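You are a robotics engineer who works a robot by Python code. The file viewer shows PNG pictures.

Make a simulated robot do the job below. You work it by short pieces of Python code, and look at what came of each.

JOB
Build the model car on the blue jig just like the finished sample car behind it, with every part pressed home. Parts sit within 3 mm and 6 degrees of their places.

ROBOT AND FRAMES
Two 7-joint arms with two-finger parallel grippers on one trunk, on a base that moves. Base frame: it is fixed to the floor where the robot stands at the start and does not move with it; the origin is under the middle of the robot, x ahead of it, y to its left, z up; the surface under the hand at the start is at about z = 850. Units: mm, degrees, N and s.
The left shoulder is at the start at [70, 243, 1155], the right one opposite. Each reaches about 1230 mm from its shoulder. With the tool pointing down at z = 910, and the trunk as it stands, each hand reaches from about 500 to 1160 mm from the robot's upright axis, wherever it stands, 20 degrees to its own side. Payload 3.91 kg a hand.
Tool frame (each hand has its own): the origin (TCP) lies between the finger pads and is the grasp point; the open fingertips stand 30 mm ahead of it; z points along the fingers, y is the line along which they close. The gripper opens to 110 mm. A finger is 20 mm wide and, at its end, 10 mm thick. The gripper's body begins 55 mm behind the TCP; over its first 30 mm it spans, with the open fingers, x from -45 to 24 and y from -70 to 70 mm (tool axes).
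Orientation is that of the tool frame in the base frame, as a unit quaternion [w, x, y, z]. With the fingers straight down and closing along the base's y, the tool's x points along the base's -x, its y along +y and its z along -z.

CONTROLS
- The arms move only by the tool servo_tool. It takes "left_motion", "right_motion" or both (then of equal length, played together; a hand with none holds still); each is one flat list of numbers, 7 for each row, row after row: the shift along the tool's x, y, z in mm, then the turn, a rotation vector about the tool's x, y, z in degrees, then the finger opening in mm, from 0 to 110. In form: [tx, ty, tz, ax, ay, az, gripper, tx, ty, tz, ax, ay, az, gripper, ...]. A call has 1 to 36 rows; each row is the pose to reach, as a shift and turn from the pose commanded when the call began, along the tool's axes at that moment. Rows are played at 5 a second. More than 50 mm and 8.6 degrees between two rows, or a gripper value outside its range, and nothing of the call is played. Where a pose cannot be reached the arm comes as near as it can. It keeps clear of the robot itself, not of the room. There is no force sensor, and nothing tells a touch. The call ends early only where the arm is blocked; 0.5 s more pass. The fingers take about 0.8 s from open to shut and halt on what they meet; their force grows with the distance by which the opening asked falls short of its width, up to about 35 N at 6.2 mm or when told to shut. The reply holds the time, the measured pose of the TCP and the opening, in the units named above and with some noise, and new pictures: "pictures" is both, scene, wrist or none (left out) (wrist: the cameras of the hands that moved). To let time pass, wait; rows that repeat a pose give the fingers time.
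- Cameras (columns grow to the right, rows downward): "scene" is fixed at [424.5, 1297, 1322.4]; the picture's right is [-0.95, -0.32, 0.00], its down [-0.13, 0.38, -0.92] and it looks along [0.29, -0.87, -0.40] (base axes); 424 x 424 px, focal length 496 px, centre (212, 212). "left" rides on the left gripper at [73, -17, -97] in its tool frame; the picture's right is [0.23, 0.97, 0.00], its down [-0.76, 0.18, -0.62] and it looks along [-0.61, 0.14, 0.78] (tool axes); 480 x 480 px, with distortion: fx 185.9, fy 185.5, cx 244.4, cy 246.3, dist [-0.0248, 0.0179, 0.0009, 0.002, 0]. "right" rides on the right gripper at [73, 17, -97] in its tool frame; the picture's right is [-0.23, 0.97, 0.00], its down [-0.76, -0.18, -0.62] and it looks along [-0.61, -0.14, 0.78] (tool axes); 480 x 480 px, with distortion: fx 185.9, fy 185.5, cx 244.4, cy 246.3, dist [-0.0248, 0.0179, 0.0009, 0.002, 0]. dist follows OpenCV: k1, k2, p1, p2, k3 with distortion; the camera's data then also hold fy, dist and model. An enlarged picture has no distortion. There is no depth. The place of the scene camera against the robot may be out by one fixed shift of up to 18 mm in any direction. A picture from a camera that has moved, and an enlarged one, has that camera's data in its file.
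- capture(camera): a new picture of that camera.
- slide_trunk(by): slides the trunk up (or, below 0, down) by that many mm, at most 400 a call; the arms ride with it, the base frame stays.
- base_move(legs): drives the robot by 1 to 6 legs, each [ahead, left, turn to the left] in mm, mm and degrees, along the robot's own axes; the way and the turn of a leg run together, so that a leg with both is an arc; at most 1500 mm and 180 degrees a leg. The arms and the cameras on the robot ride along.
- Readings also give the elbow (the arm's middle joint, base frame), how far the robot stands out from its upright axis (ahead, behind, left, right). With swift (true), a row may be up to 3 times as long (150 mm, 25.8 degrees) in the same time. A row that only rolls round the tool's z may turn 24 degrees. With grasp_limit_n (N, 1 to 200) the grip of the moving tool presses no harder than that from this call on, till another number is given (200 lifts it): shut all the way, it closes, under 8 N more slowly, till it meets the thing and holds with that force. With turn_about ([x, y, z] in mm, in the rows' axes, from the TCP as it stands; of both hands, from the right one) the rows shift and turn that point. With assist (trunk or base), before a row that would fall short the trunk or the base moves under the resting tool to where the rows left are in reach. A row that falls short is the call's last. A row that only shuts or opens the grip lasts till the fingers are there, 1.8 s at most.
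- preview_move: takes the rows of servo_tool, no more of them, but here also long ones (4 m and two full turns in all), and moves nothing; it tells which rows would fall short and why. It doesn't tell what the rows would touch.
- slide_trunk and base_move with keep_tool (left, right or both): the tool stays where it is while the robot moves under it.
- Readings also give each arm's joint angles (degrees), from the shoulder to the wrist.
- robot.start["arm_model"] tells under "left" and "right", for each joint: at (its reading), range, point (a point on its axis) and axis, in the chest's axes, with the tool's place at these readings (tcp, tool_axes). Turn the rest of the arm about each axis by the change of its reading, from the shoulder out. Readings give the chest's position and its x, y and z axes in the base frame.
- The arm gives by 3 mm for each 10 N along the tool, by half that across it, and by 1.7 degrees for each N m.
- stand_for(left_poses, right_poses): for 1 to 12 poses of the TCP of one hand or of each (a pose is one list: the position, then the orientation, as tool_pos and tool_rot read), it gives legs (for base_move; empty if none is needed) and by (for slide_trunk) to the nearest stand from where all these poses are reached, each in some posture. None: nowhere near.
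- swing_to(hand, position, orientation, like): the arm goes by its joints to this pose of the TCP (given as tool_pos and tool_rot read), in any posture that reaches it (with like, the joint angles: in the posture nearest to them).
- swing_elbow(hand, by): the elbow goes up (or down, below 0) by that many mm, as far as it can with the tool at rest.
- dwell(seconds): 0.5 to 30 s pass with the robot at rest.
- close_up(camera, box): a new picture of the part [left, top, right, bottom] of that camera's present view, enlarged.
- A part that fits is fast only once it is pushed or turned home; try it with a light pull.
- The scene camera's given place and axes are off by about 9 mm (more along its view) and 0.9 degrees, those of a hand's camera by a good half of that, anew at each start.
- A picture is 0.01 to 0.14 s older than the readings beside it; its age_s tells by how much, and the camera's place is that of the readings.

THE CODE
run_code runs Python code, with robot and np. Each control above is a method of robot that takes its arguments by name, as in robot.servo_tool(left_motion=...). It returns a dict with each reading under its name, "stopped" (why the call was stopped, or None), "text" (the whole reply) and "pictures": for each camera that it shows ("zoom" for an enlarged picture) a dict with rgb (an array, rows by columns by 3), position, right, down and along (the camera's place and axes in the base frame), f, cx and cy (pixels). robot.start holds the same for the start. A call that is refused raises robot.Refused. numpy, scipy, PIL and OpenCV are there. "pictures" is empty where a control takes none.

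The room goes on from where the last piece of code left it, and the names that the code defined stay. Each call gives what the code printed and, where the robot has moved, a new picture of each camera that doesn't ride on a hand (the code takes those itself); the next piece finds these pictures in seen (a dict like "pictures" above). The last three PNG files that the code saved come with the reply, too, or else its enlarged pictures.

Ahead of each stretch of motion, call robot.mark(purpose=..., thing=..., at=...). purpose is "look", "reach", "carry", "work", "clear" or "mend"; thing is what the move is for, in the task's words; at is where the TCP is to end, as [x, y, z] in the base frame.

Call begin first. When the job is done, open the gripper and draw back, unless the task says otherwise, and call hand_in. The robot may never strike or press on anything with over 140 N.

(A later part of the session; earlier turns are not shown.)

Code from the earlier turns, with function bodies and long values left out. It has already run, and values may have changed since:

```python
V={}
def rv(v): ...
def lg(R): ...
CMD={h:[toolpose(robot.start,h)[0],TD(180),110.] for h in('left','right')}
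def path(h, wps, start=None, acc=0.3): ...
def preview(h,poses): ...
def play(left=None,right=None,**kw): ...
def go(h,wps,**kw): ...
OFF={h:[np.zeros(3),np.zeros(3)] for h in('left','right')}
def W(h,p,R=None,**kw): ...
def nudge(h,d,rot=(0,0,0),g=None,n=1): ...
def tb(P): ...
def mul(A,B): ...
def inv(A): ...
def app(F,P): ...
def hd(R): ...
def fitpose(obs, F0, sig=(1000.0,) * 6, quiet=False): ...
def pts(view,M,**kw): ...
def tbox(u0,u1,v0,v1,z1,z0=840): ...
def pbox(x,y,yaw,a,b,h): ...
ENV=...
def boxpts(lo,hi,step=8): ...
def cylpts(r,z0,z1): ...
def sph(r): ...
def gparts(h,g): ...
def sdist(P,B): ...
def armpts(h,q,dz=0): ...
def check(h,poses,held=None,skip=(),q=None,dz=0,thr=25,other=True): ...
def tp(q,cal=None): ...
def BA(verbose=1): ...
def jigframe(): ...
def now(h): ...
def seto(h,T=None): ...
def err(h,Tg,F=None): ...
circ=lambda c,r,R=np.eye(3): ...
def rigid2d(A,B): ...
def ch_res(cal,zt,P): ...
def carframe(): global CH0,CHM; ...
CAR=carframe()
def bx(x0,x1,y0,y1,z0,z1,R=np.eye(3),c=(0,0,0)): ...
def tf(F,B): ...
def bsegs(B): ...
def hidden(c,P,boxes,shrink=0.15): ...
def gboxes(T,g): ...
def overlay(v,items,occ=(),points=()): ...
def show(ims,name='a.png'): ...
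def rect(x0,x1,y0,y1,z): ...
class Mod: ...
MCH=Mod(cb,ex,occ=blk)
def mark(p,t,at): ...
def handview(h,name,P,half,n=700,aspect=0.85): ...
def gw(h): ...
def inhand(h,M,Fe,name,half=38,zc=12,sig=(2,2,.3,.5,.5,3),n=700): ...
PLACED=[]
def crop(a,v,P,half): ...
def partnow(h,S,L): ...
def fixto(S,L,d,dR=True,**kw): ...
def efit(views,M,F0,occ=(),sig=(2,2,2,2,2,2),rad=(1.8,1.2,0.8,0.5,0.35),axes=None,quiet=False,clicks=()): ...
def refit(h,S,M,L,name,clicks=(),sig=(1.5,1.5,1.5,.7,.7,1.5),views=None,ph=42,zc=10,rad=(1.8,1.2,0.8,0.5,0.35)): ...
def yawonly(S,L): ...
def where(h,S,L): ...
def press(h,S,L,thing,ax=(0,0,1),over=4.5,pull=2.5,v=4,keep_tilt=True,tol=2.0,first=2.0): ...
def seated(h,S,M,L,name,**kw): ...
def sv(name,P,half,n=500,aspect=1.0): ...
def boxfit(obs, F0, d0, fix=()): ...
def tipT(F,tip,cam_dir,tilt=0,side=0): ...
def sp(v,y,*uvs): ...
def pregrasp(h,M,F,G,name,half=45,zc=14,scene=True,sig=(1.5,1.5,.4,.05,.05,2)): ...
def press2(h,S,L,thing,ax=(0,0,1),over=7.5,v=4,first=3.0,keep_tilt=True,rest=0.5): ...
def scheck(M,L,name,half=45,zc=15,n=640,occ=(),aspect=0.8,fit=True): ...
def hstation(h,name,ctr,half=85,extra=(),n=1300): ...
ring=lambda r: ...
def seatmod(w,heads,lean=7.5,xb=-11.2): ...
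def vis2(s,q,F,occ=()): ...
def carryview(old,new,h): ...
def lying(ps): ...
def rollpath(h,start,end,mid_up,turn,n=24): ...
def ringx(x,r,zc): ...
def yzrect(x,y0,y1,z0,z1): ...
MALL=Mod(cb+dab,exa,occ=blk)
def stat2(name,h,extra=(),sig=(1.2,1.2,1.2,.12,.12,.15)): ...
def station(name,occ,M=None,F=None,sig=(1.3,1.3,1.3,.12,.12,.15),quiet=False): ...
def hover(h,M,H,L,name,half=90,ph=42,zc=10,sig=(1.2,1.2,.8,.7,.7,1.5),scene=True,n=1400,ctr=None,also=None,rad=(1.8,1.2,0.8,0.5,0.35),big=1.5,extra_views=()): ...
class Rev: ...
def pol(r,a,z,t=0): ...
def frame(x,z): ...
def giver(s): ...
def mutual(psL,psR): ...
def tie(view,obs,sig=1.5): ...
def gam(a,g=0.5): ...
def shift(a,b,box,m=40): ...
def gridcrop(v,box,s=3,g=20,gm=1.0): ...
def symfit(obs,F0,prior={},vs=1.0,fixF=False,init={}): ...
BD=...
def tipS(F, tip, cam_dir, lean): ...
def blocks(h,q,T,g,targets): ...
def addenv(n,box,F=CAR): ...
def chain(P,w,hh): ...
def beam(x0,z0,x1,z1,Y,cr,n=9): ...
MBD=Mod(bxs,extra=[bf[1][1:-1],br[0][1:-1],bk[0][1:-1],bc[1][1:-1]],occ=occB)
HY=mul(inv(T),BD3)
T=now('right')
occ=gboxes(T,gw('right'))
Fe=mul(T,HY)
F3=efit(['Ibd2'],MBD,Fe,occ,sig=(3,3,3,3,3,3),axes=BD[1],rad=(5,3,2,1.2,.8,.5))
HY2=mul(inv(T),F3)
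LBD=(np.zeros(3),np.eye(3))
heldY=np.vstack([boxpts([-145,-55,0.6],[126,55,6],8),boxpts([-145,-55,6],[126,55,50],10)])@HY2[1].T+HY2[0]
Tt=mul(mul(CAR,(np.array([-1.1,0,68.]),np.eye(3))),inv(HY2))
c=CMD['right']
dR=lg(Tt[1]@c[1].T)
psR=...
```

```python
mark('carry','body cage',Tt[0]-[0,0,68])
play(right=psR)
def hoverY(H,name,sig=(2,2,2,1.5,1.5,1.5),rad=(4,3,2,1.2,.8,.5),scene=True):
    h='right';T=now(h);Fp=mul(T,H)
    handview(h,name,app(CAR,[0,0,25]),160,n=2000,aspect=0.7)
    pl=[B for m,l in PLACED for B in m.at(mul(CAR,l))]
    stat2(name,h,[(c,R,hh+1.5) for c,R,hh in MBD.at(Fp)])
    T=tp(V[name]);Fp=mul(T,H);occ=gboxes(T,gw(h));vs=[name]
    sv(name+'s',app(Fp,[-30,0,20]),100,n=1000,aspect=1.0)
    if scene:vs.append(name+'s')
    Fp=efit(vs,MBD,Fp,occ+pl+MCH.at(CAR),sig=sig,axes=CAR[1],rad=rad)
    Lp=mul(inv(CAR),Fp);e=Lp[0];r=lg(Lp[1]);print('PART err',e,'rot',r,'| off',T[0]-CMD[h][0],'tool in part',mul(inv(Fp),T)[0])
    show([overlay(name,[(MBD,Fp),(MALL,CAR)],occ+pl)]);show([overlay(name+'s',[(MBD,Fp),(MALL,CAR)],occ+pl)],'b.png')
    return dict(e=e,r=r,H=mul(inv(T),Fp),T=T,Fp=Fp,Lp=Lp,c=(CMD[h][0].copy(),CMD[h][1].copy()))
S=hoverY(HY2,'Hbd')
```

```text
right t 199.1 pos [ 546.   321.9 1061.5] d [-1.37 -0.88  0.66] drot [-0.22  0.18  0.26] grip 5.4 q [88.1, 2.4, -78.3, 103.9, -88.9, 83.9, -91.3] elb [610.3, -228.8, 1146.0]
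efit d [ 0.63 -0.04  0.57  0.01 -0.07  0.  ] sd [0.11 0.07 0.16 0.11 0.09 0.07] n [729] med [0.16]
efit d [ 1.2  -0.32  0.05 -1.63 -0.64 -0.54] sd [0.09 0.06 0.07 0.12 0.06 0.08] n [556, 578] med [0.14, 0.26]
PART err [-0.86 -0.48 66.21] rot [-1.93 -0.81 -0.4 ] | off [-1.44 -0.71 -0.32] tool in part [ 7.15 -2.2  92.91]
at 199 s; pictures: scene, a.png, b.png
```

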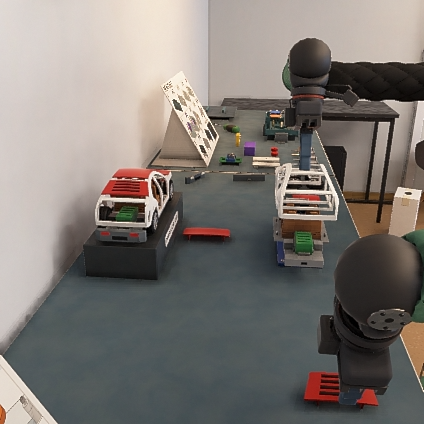

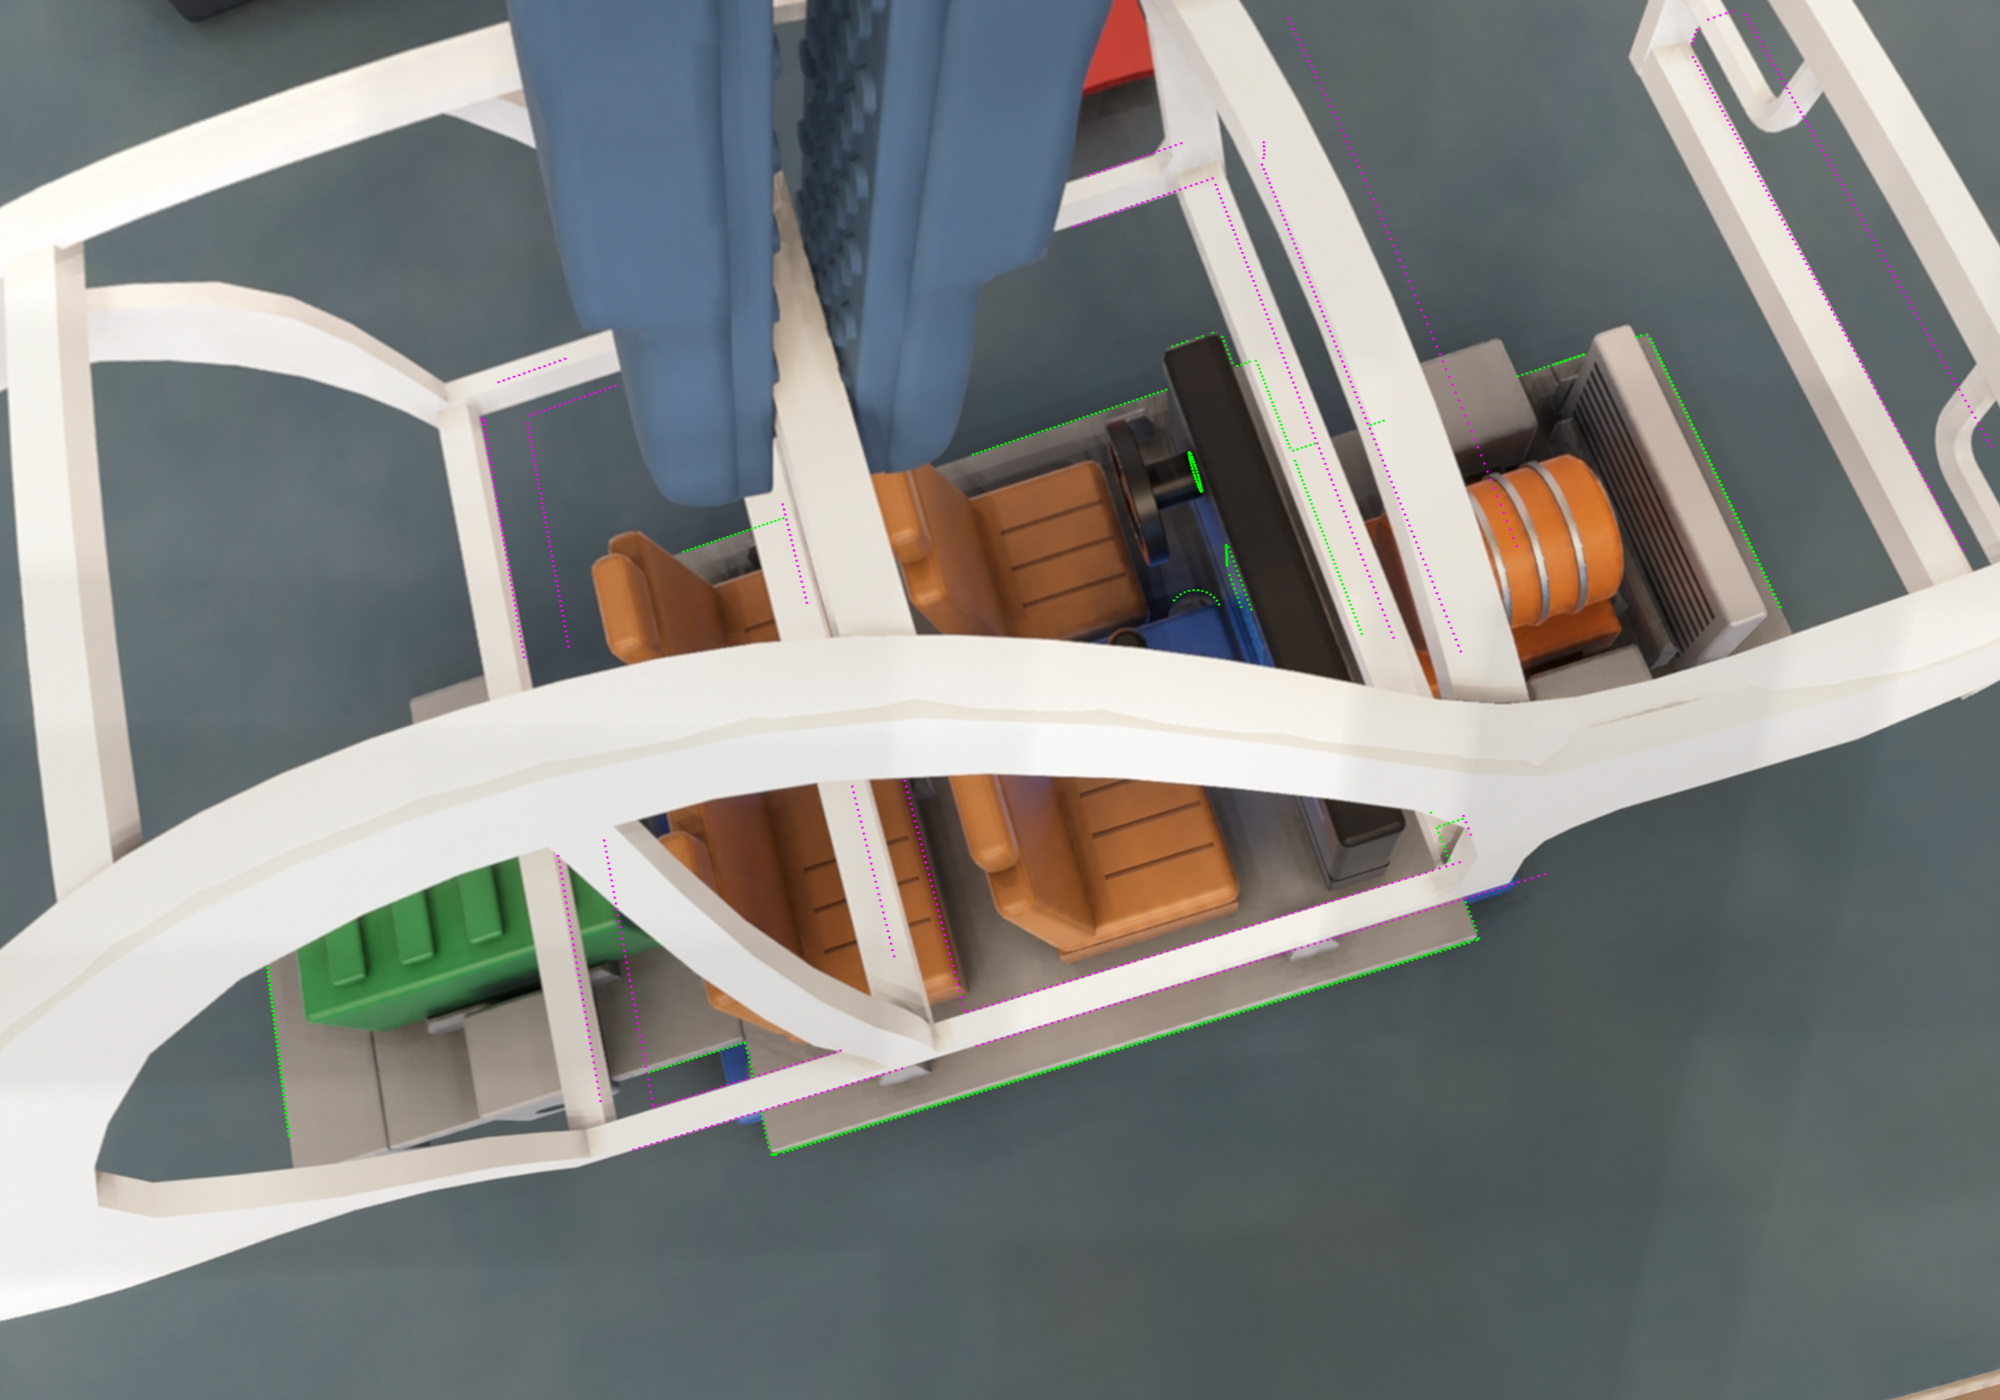

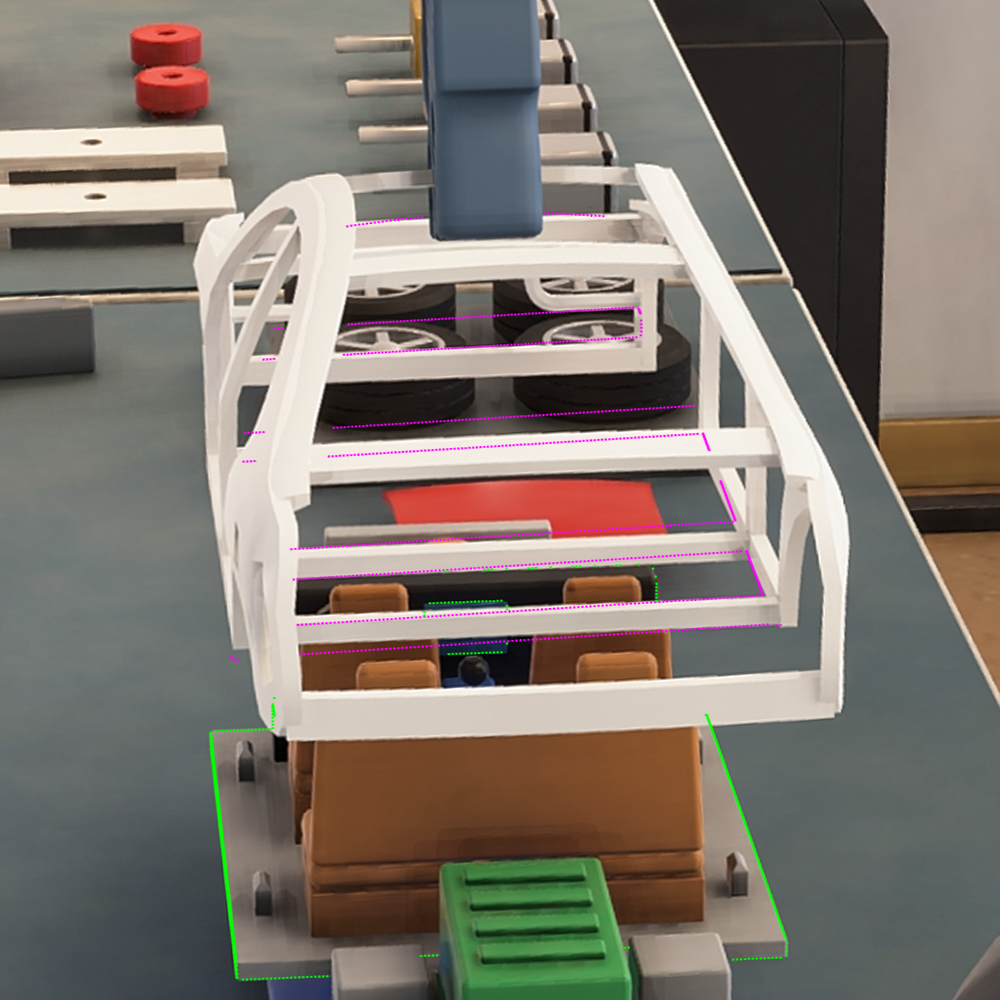

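```python
def pitchH(H,a):
    pv=np.array([2.4,0,77.4]);R=rv([0,a,0]);return mul(H,(pv-R@pv,R))
def refitY(H,name,sig=(2,2,2,1.5,1.5,1.5),rad=(3,2,1.2,.8,.5),scene=True):
    h='right';pl=[B for m,l in PLACED for B in m.at(mul(CAR,l))]
    Fp=mul(tp(V[name]),H)
    stat2(name,h,[(c,R,hh+1.5) for c,R,hh in MBD.at(Fp)])
    T=tp(V[name]);Fp=mul(T,H);occ=gboxes(T,gw(h));vs=[name]+([name+'s'] if scene else [])
    Fp=efit(vs,MBD,Fp,occ+pl+MCH.at(CAR),sig=sig,axes=CAR[1],rad=rad)
    Lp=mul(inv(CAR),Fp);e=Lp[0];r=lg(Lp[1]);print('PART err',e,'rot',r,'| off',T[0]-CMD[h][0],'tool in part',mul(inv(Fp),T)[0])
    show([overlay(name,[(MBD,Fp),(MALL,CAR)],occ+pl)]);show([overlay(name+'s',[(MBD,Fp),(MALL,CAR)],occ+pl)],'b.png')
    return dict(e=e,r=r,H=mul(inv(T),Fp),T=T,Fp=Fp,Lp=Lp,c=(CMD[h][0].copy(),CMD[h][1].copy()))
S=refitY(pitchH(HY2,2.8),'Hbd',scene=False)
```

```text
efit d [ 0.71 -0.03  0.52  0.02 -0.01  0.  ] sd [0.11 0.07 0.15 0.11 0.09 0.07] n [740] med [0.15]
efit d [ 0.34 -0.04 -0.04 -0.14 -0.11  0.01] sd [0.07 0.08 0.18 0.24 0.13 0.09] n [1067] med [0.08]
PART err [-5.65 -0.21 66.36] rot [-0.44  2.46  0.14] | off [-1.49 -0.48 -0.27] tool in part [ 6.39 -0.12 93.29]
at 199 s; pictures: a.png, b.png
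```

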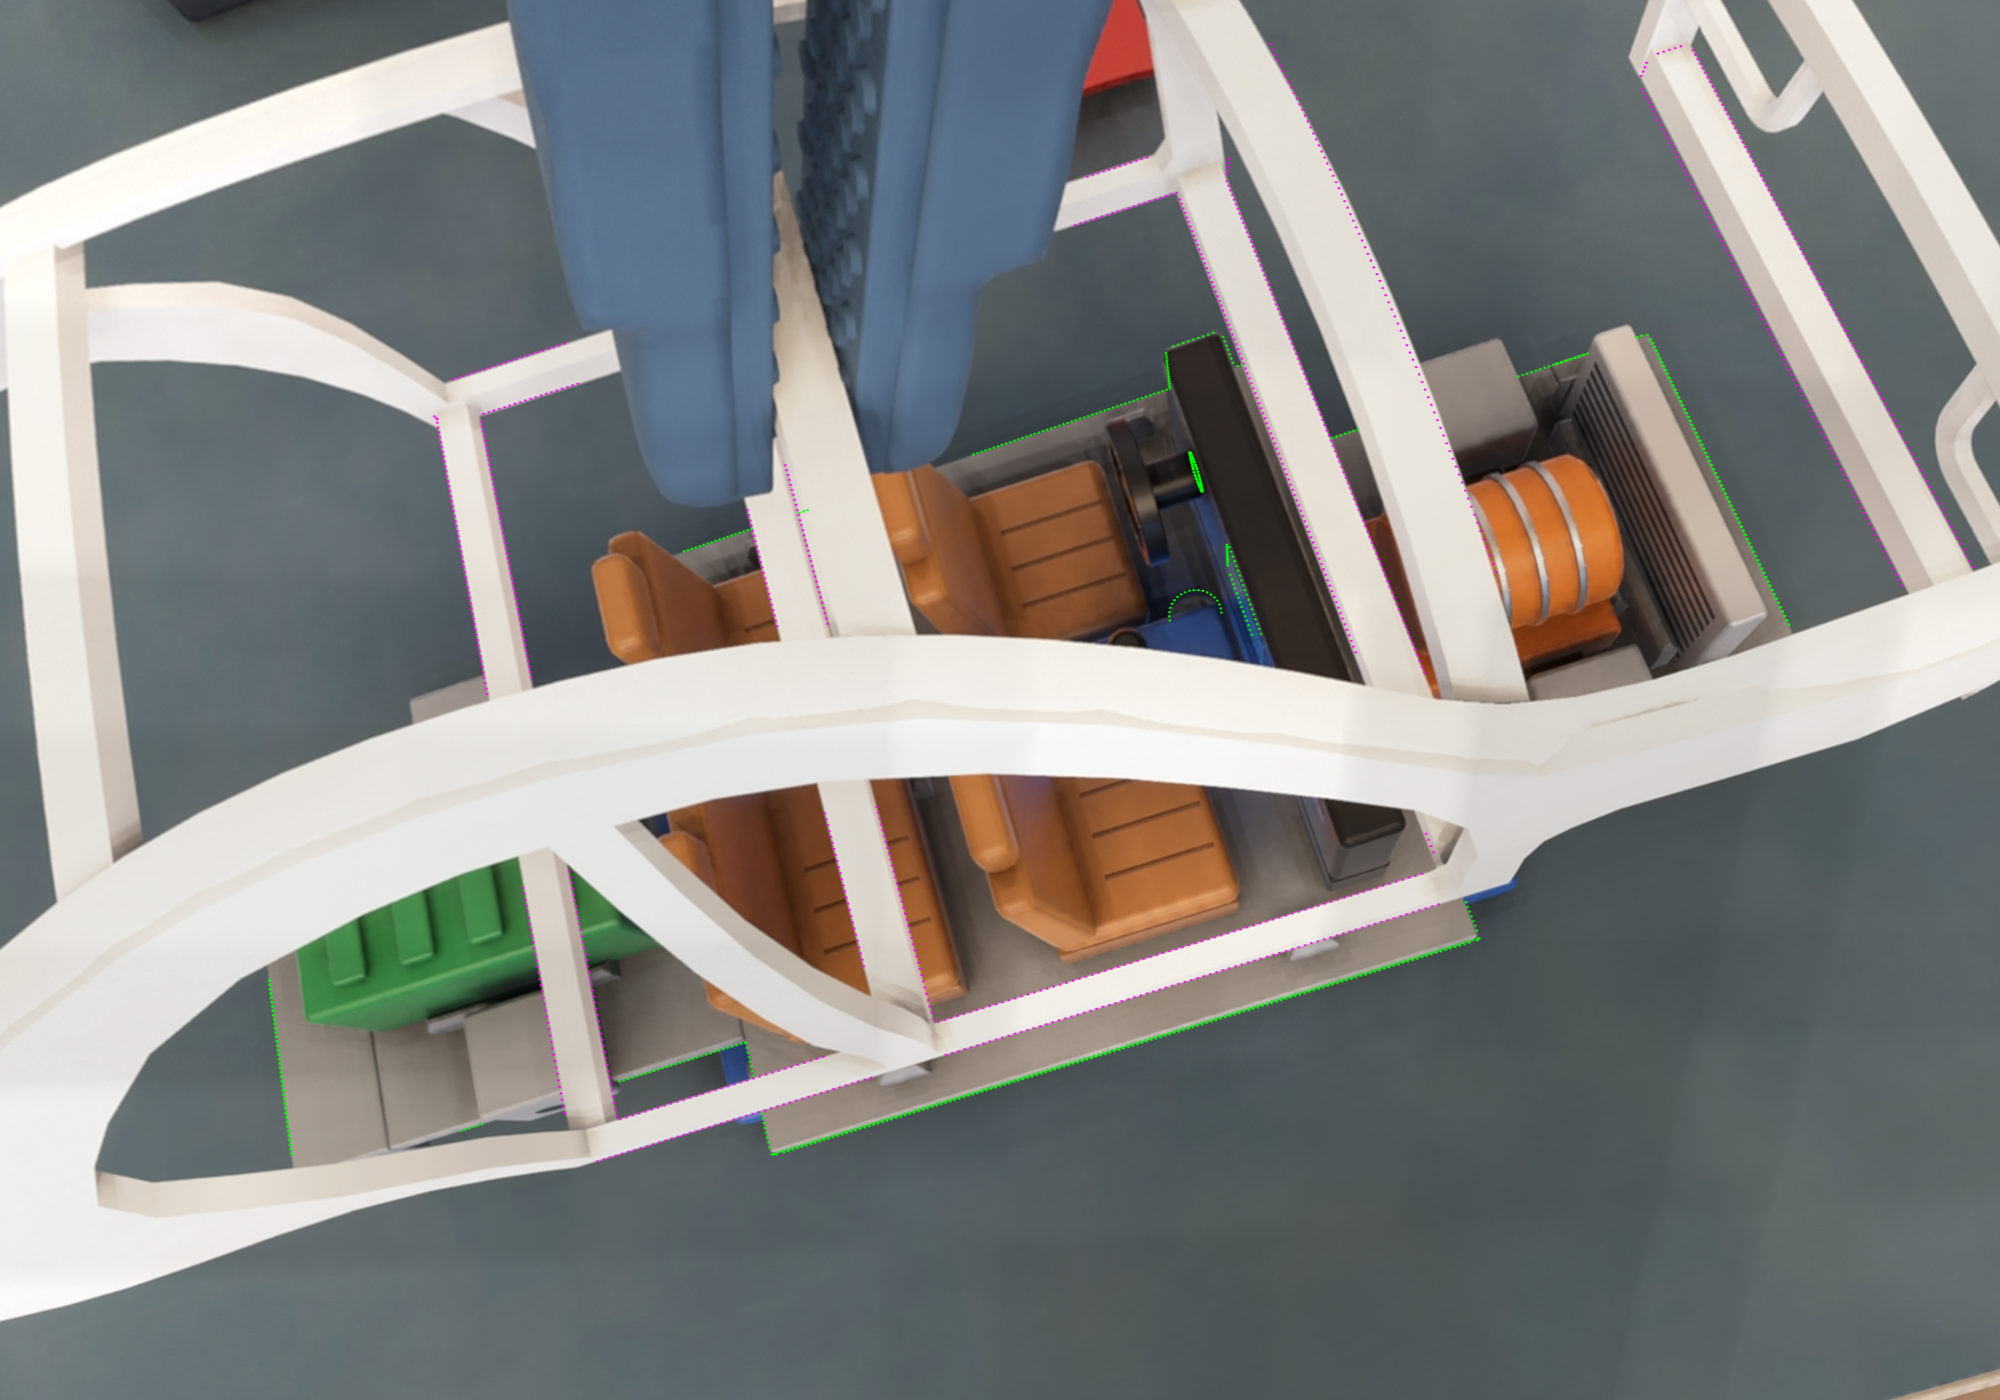

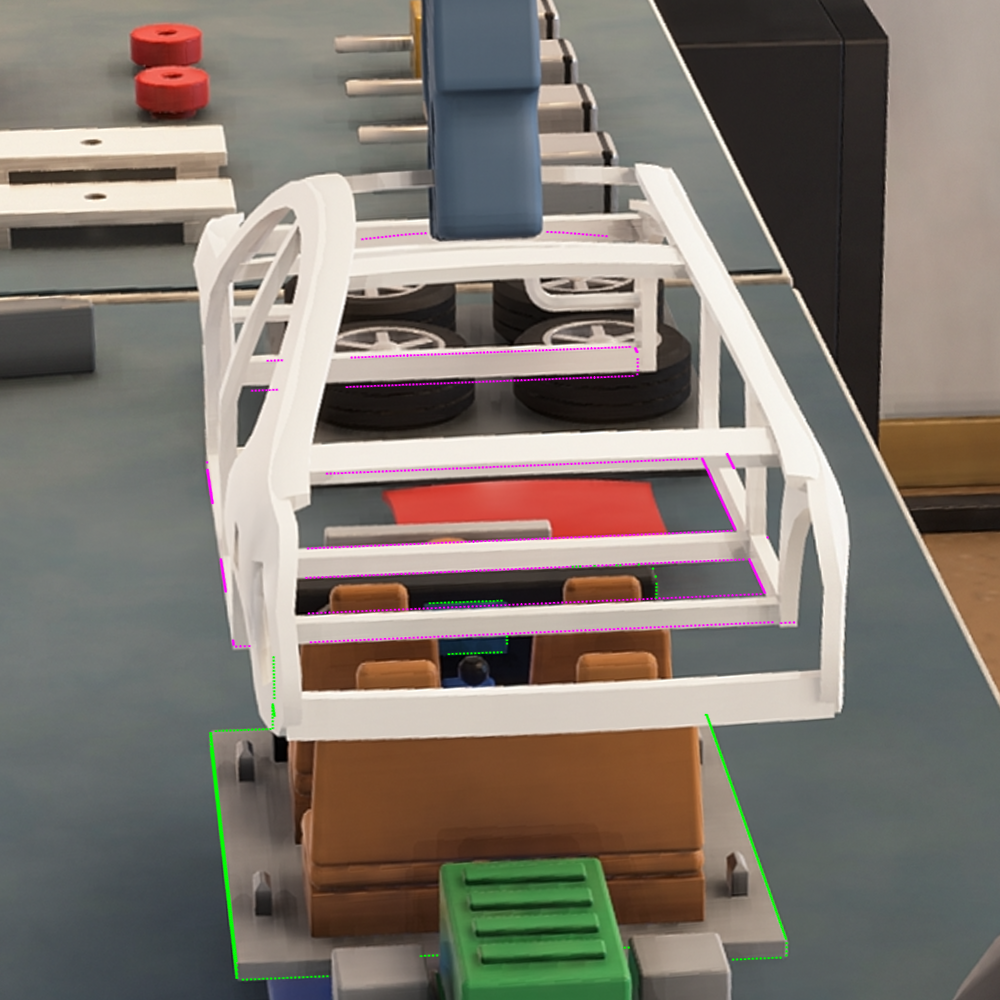

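```python
go('right',[fixto(S,LBD,[-1.0,0,61],v=3)])
S0=S
def hoverY(H,name,scene=False,rad=(3,2,1.2,.8,.5)):
    Fp=mul(now('right'),H)
    handview('right',name,app(CAR,[0,0,25]),160,n=2000,aspect=0.7);sv(name+'s',app(Fp,[-30,0,20]),100,n=1000,aspect=1.0)
    return refitY(H,name,scene=scene,rad=rad)
S=hoverY(S['H'],'Hbd2')
print('change of hold',lg(S['H'][1].T@S0['H'][1]))
```

```text
right t 200.3 pos [ 547.5  320.  1057.1] d [ 0.51 -2.03  1.26] drot [-0.04  0.28 -0.05] grip 5.4 q [88.7, 2.0, -79.2, 103.7, -89.1, 85.0, -90.8] elb [613.4, -225.0, 1150.7]
efit d [-1.2  -0.45  2.08  0.03  0.02  0.09] sd [0.12 0.08 0.26 0.11 0.1  0.08] n [638] med [0.16]
efit d [-0.36  0.    0.    0.1   0.21  0.03] sd [0.07 0.08 0.18 0.24 0.13 0.09] n [1065] med [0.06]
PART err [-0.76  0.45 60.96] rot [ 0.01  0.57 -0.16] | off [-0.68 -1.51 -0.35] tool in part [ 6.41  0.04 93.32]
change of hold [-0.1  -0.21 -0.03]
at 200 s; pictures: scene, a.png, b.png
```

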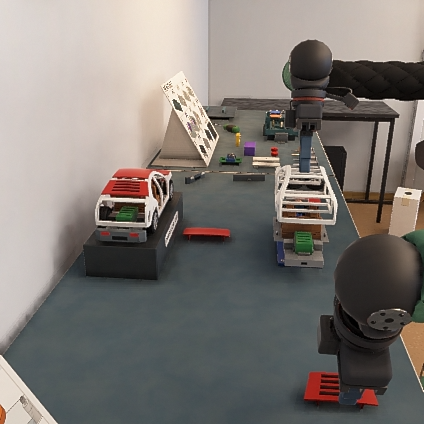

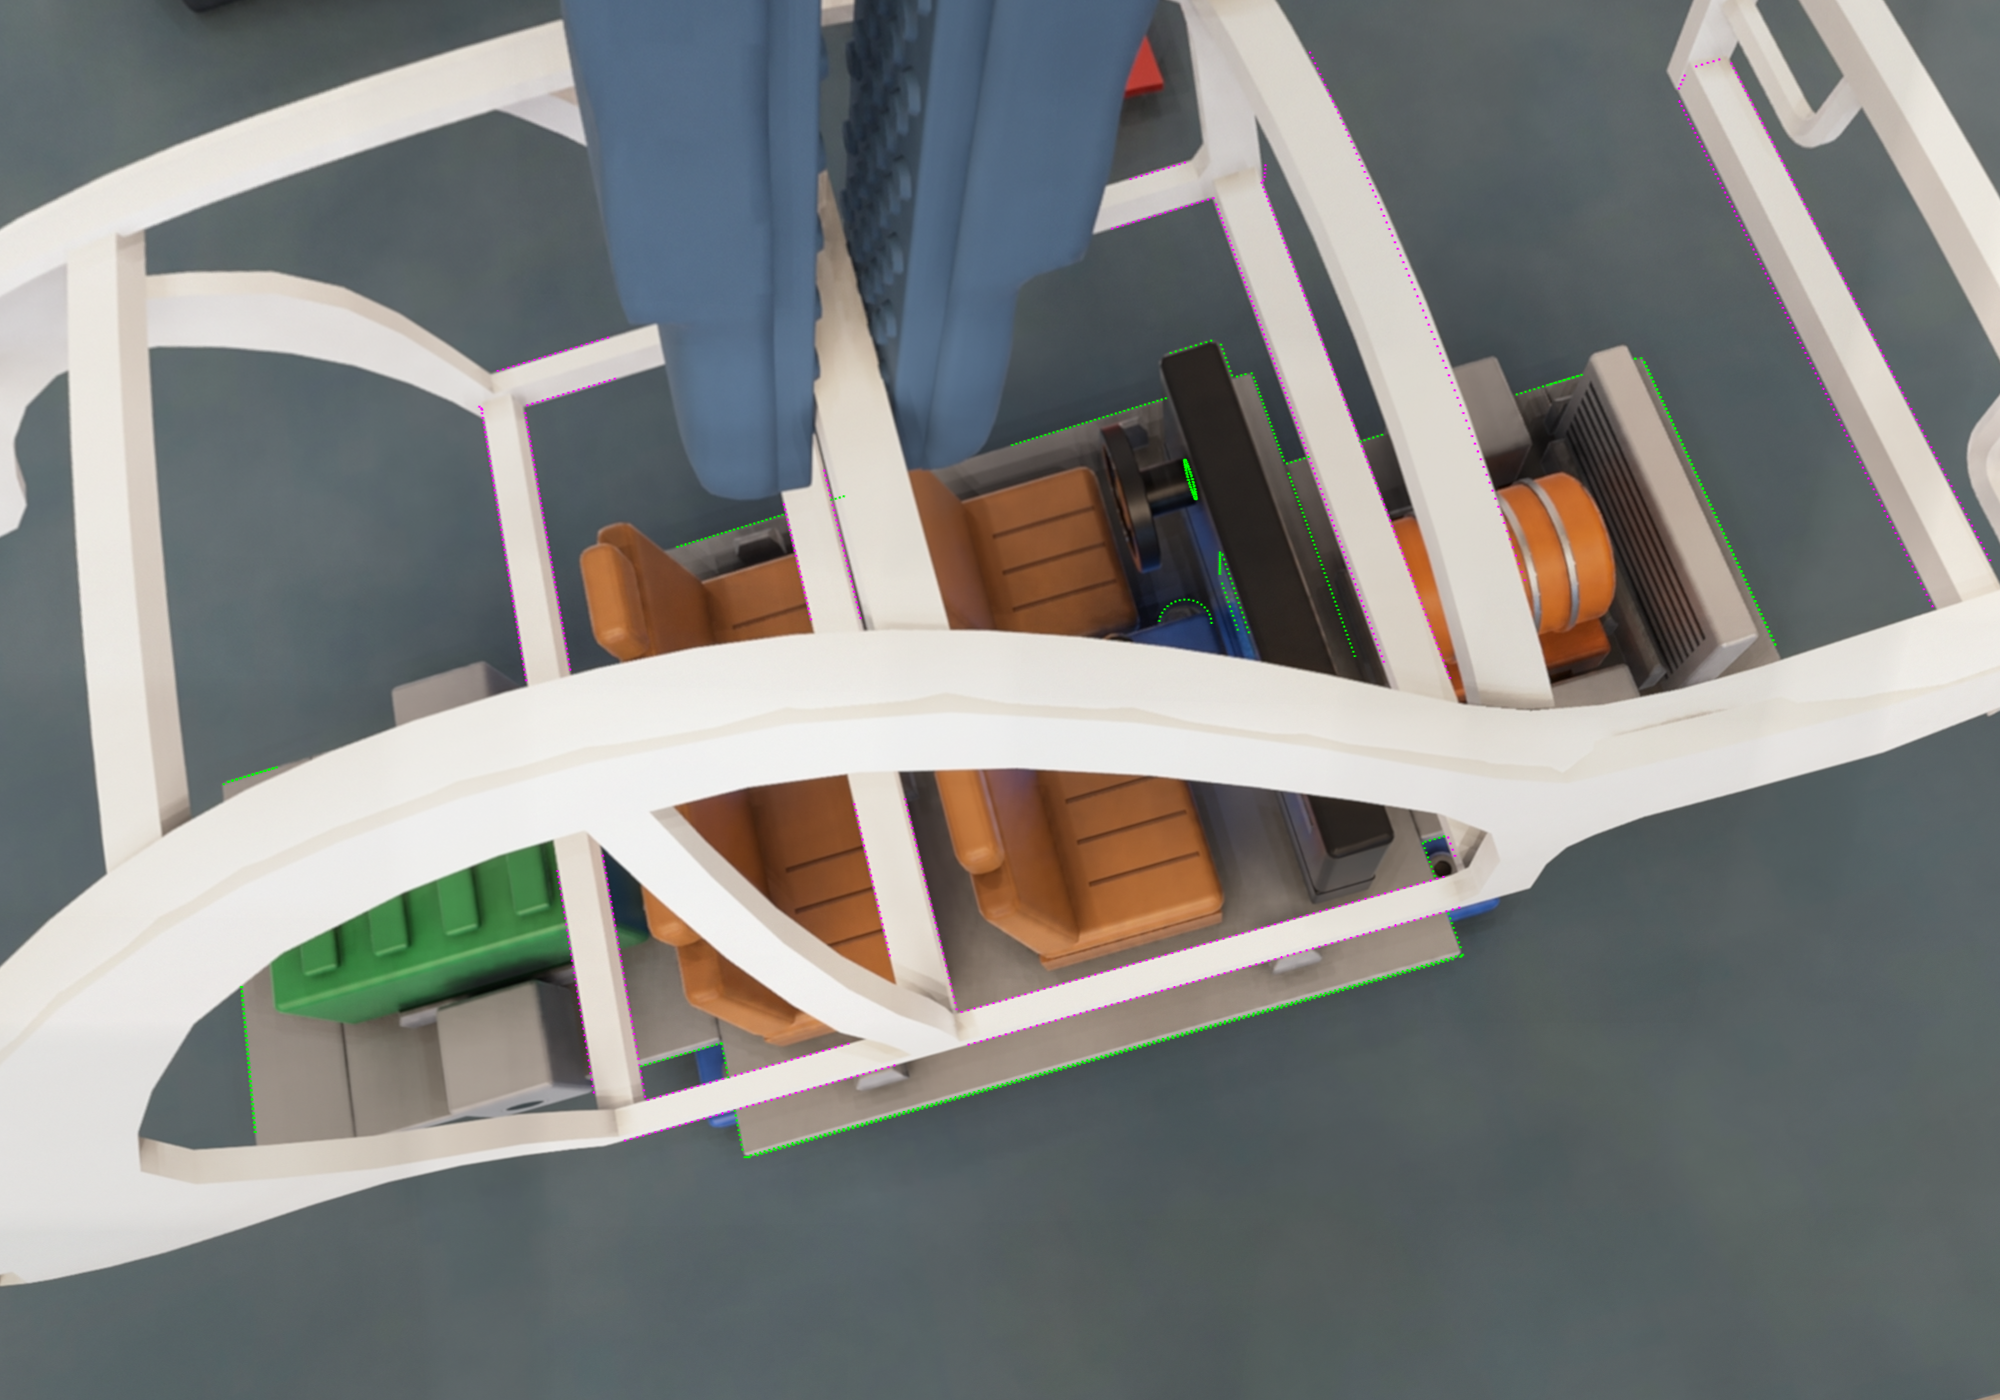

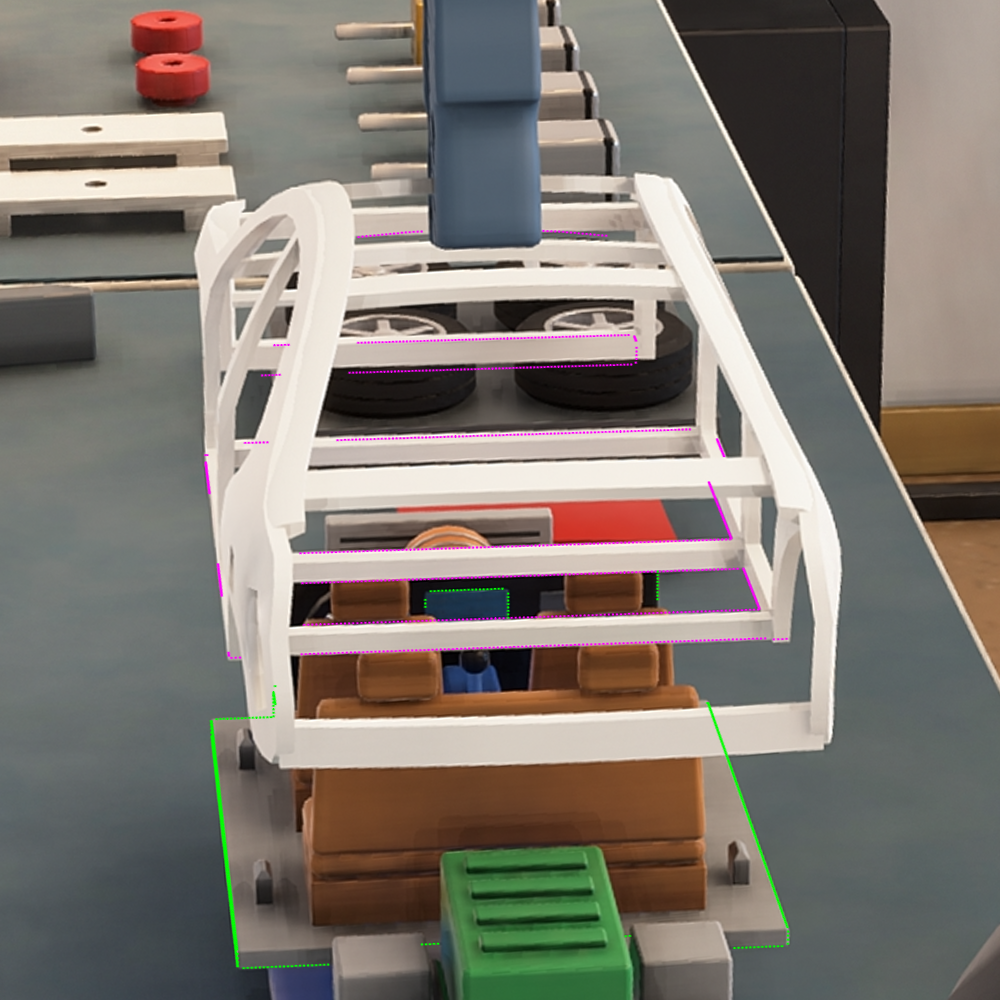

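```python
Lq=(np.zeros(3),rv([0,-0.2,0]))
go('right',[fixto(S,LBD,[-1.0,0.1,56],v=4,r=2),fixto(S,Lq,[-0.8,0,38],v=6,r=4),fixto(S,Lq,[-0.3,0,10],v=7)])
S0=S
S=hoverY(pitchH(S['H'],0.3),'Hbd3')
print('change of hold',lg(S['H'][1].T@S0['H'][1]))
```

```text
right t 202.5 pos [ 544.8  320.8 1007.7] d [-1.62 -1.91  2.73] drot [-0.03 -0.23 -0.17] grip 5.4 q [86.5, 2.1, -82.6, 104.2, -92.5, 83.2, -90.7] elb [611.7, -224.4, 1127.2]
efit d [-0.45  0.22  0.76  0.03 -0.04  0.08] sd [0.08 0.08 0.25 0.12 0.09 0.06] n [482] med [0.07]
efit d [ 0.04 -0.02  0.07 -0.03  0.15 -0.02] sd [0.08 0.07 0.21 0.26 0.11 0.09] n [700] med [0.04]
PART err [ 0.12  0.12 10.76] rot [ 0.36 -0.1  -0.2 ] | off [-1.15 -1.82  0.35] tool in part [ 6.03  0.01 93.28]
change of hold [ 0.03 -0.45  0.02]
at 203 s; pictures: scene, a.png, b.png
```

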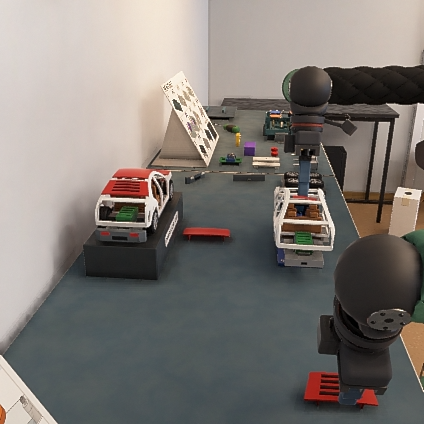

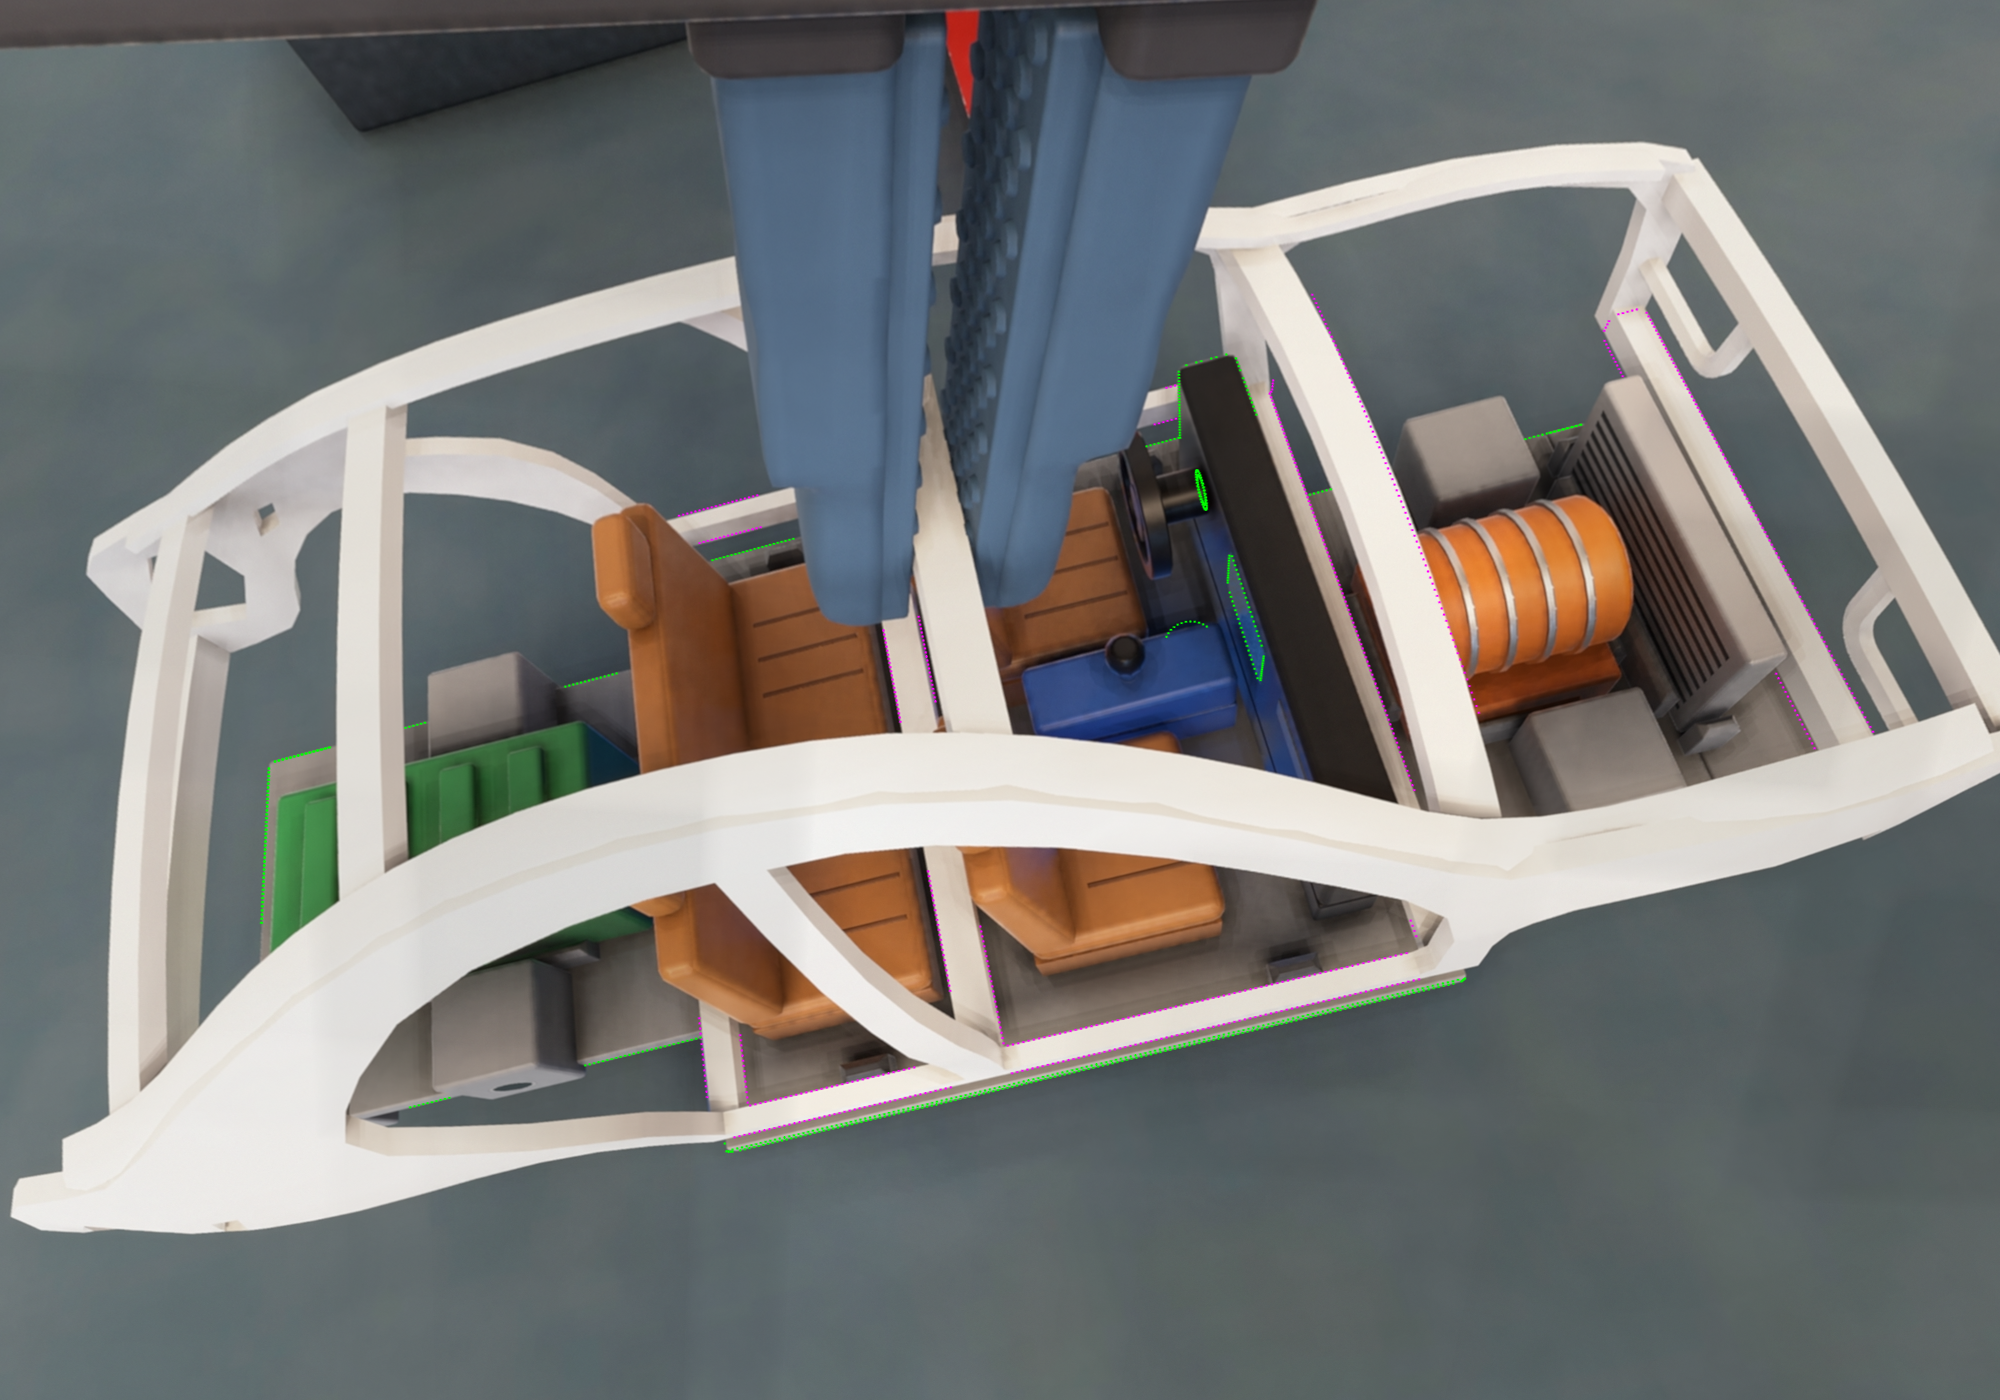

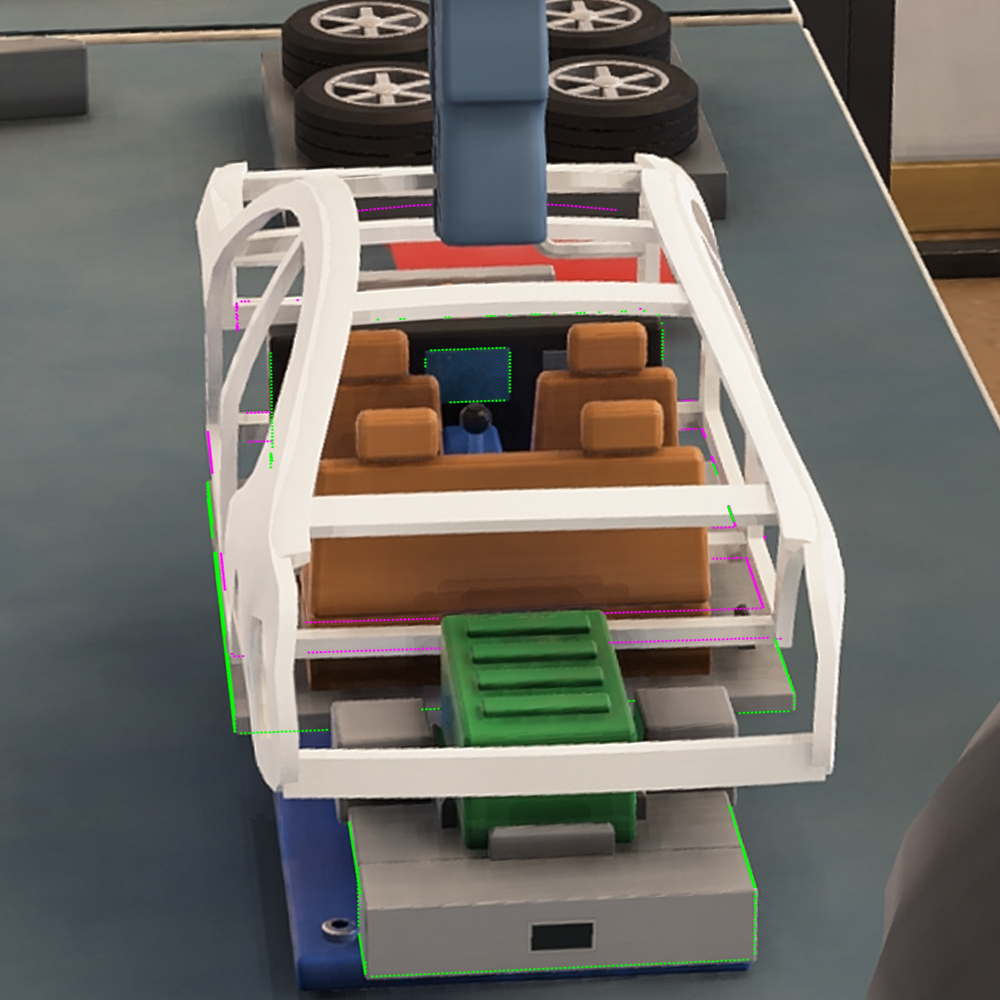

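```python
w=[fixto(S,LBD,[0.1,0,6],v=4,r=1),fixto(S,LBD,[0.1,0,0],v=4,r=1),fixto(S,LBD,[-1.4,0,-8.5],v=4)]
mark('work','body cage',w[1]['p']+OFF['right'][0])
ps=path('right',w);pe,Re,g=ps[-1];p1=w[1]['p']-[0,0,0.7]
ps+=[(pe,Re,g),((pe+p1)/2,Re,g),(p1,Re,g)]
play(right=ps)
S0=S
S=hoverY(S['H'],'Hbd4',scene=True,rad=(2,1.2,.8,.5))
```

```text
right t 204.3 pos [546.7 319.7 995.9] d [-0.24 -2.97  2.4 ] drot [-0.01  0.05 -0.06] grip 5.4 q [85.6, 2.2, -83.1, 103.9, -92.6, 82.7, -91.6] elb [612.5, -227.1, 1121.2]
efit d [-0.82 -0.35  0.9   0.02 -0.02  0.01] sd [0.07 0.18 0.26 0.12 0.1  0.08] n [330] med [0.13]
efit d [-0.57  0.16 -1.27 -0.06 -0.54 -0.04] sd [0.07 0.05 0.08 0.11 0.07 0.08] n [477, 244] med [0.07, 0.09]
PART err [-0.36 -0.13 -0.21] rot [-0.12 -0.29  0.28] | off [-1.18 -2.37  2.08] tool in part [ 7.49 -0.25 94.48]
at 204 s; pictures: scene, a.png, b.png
```

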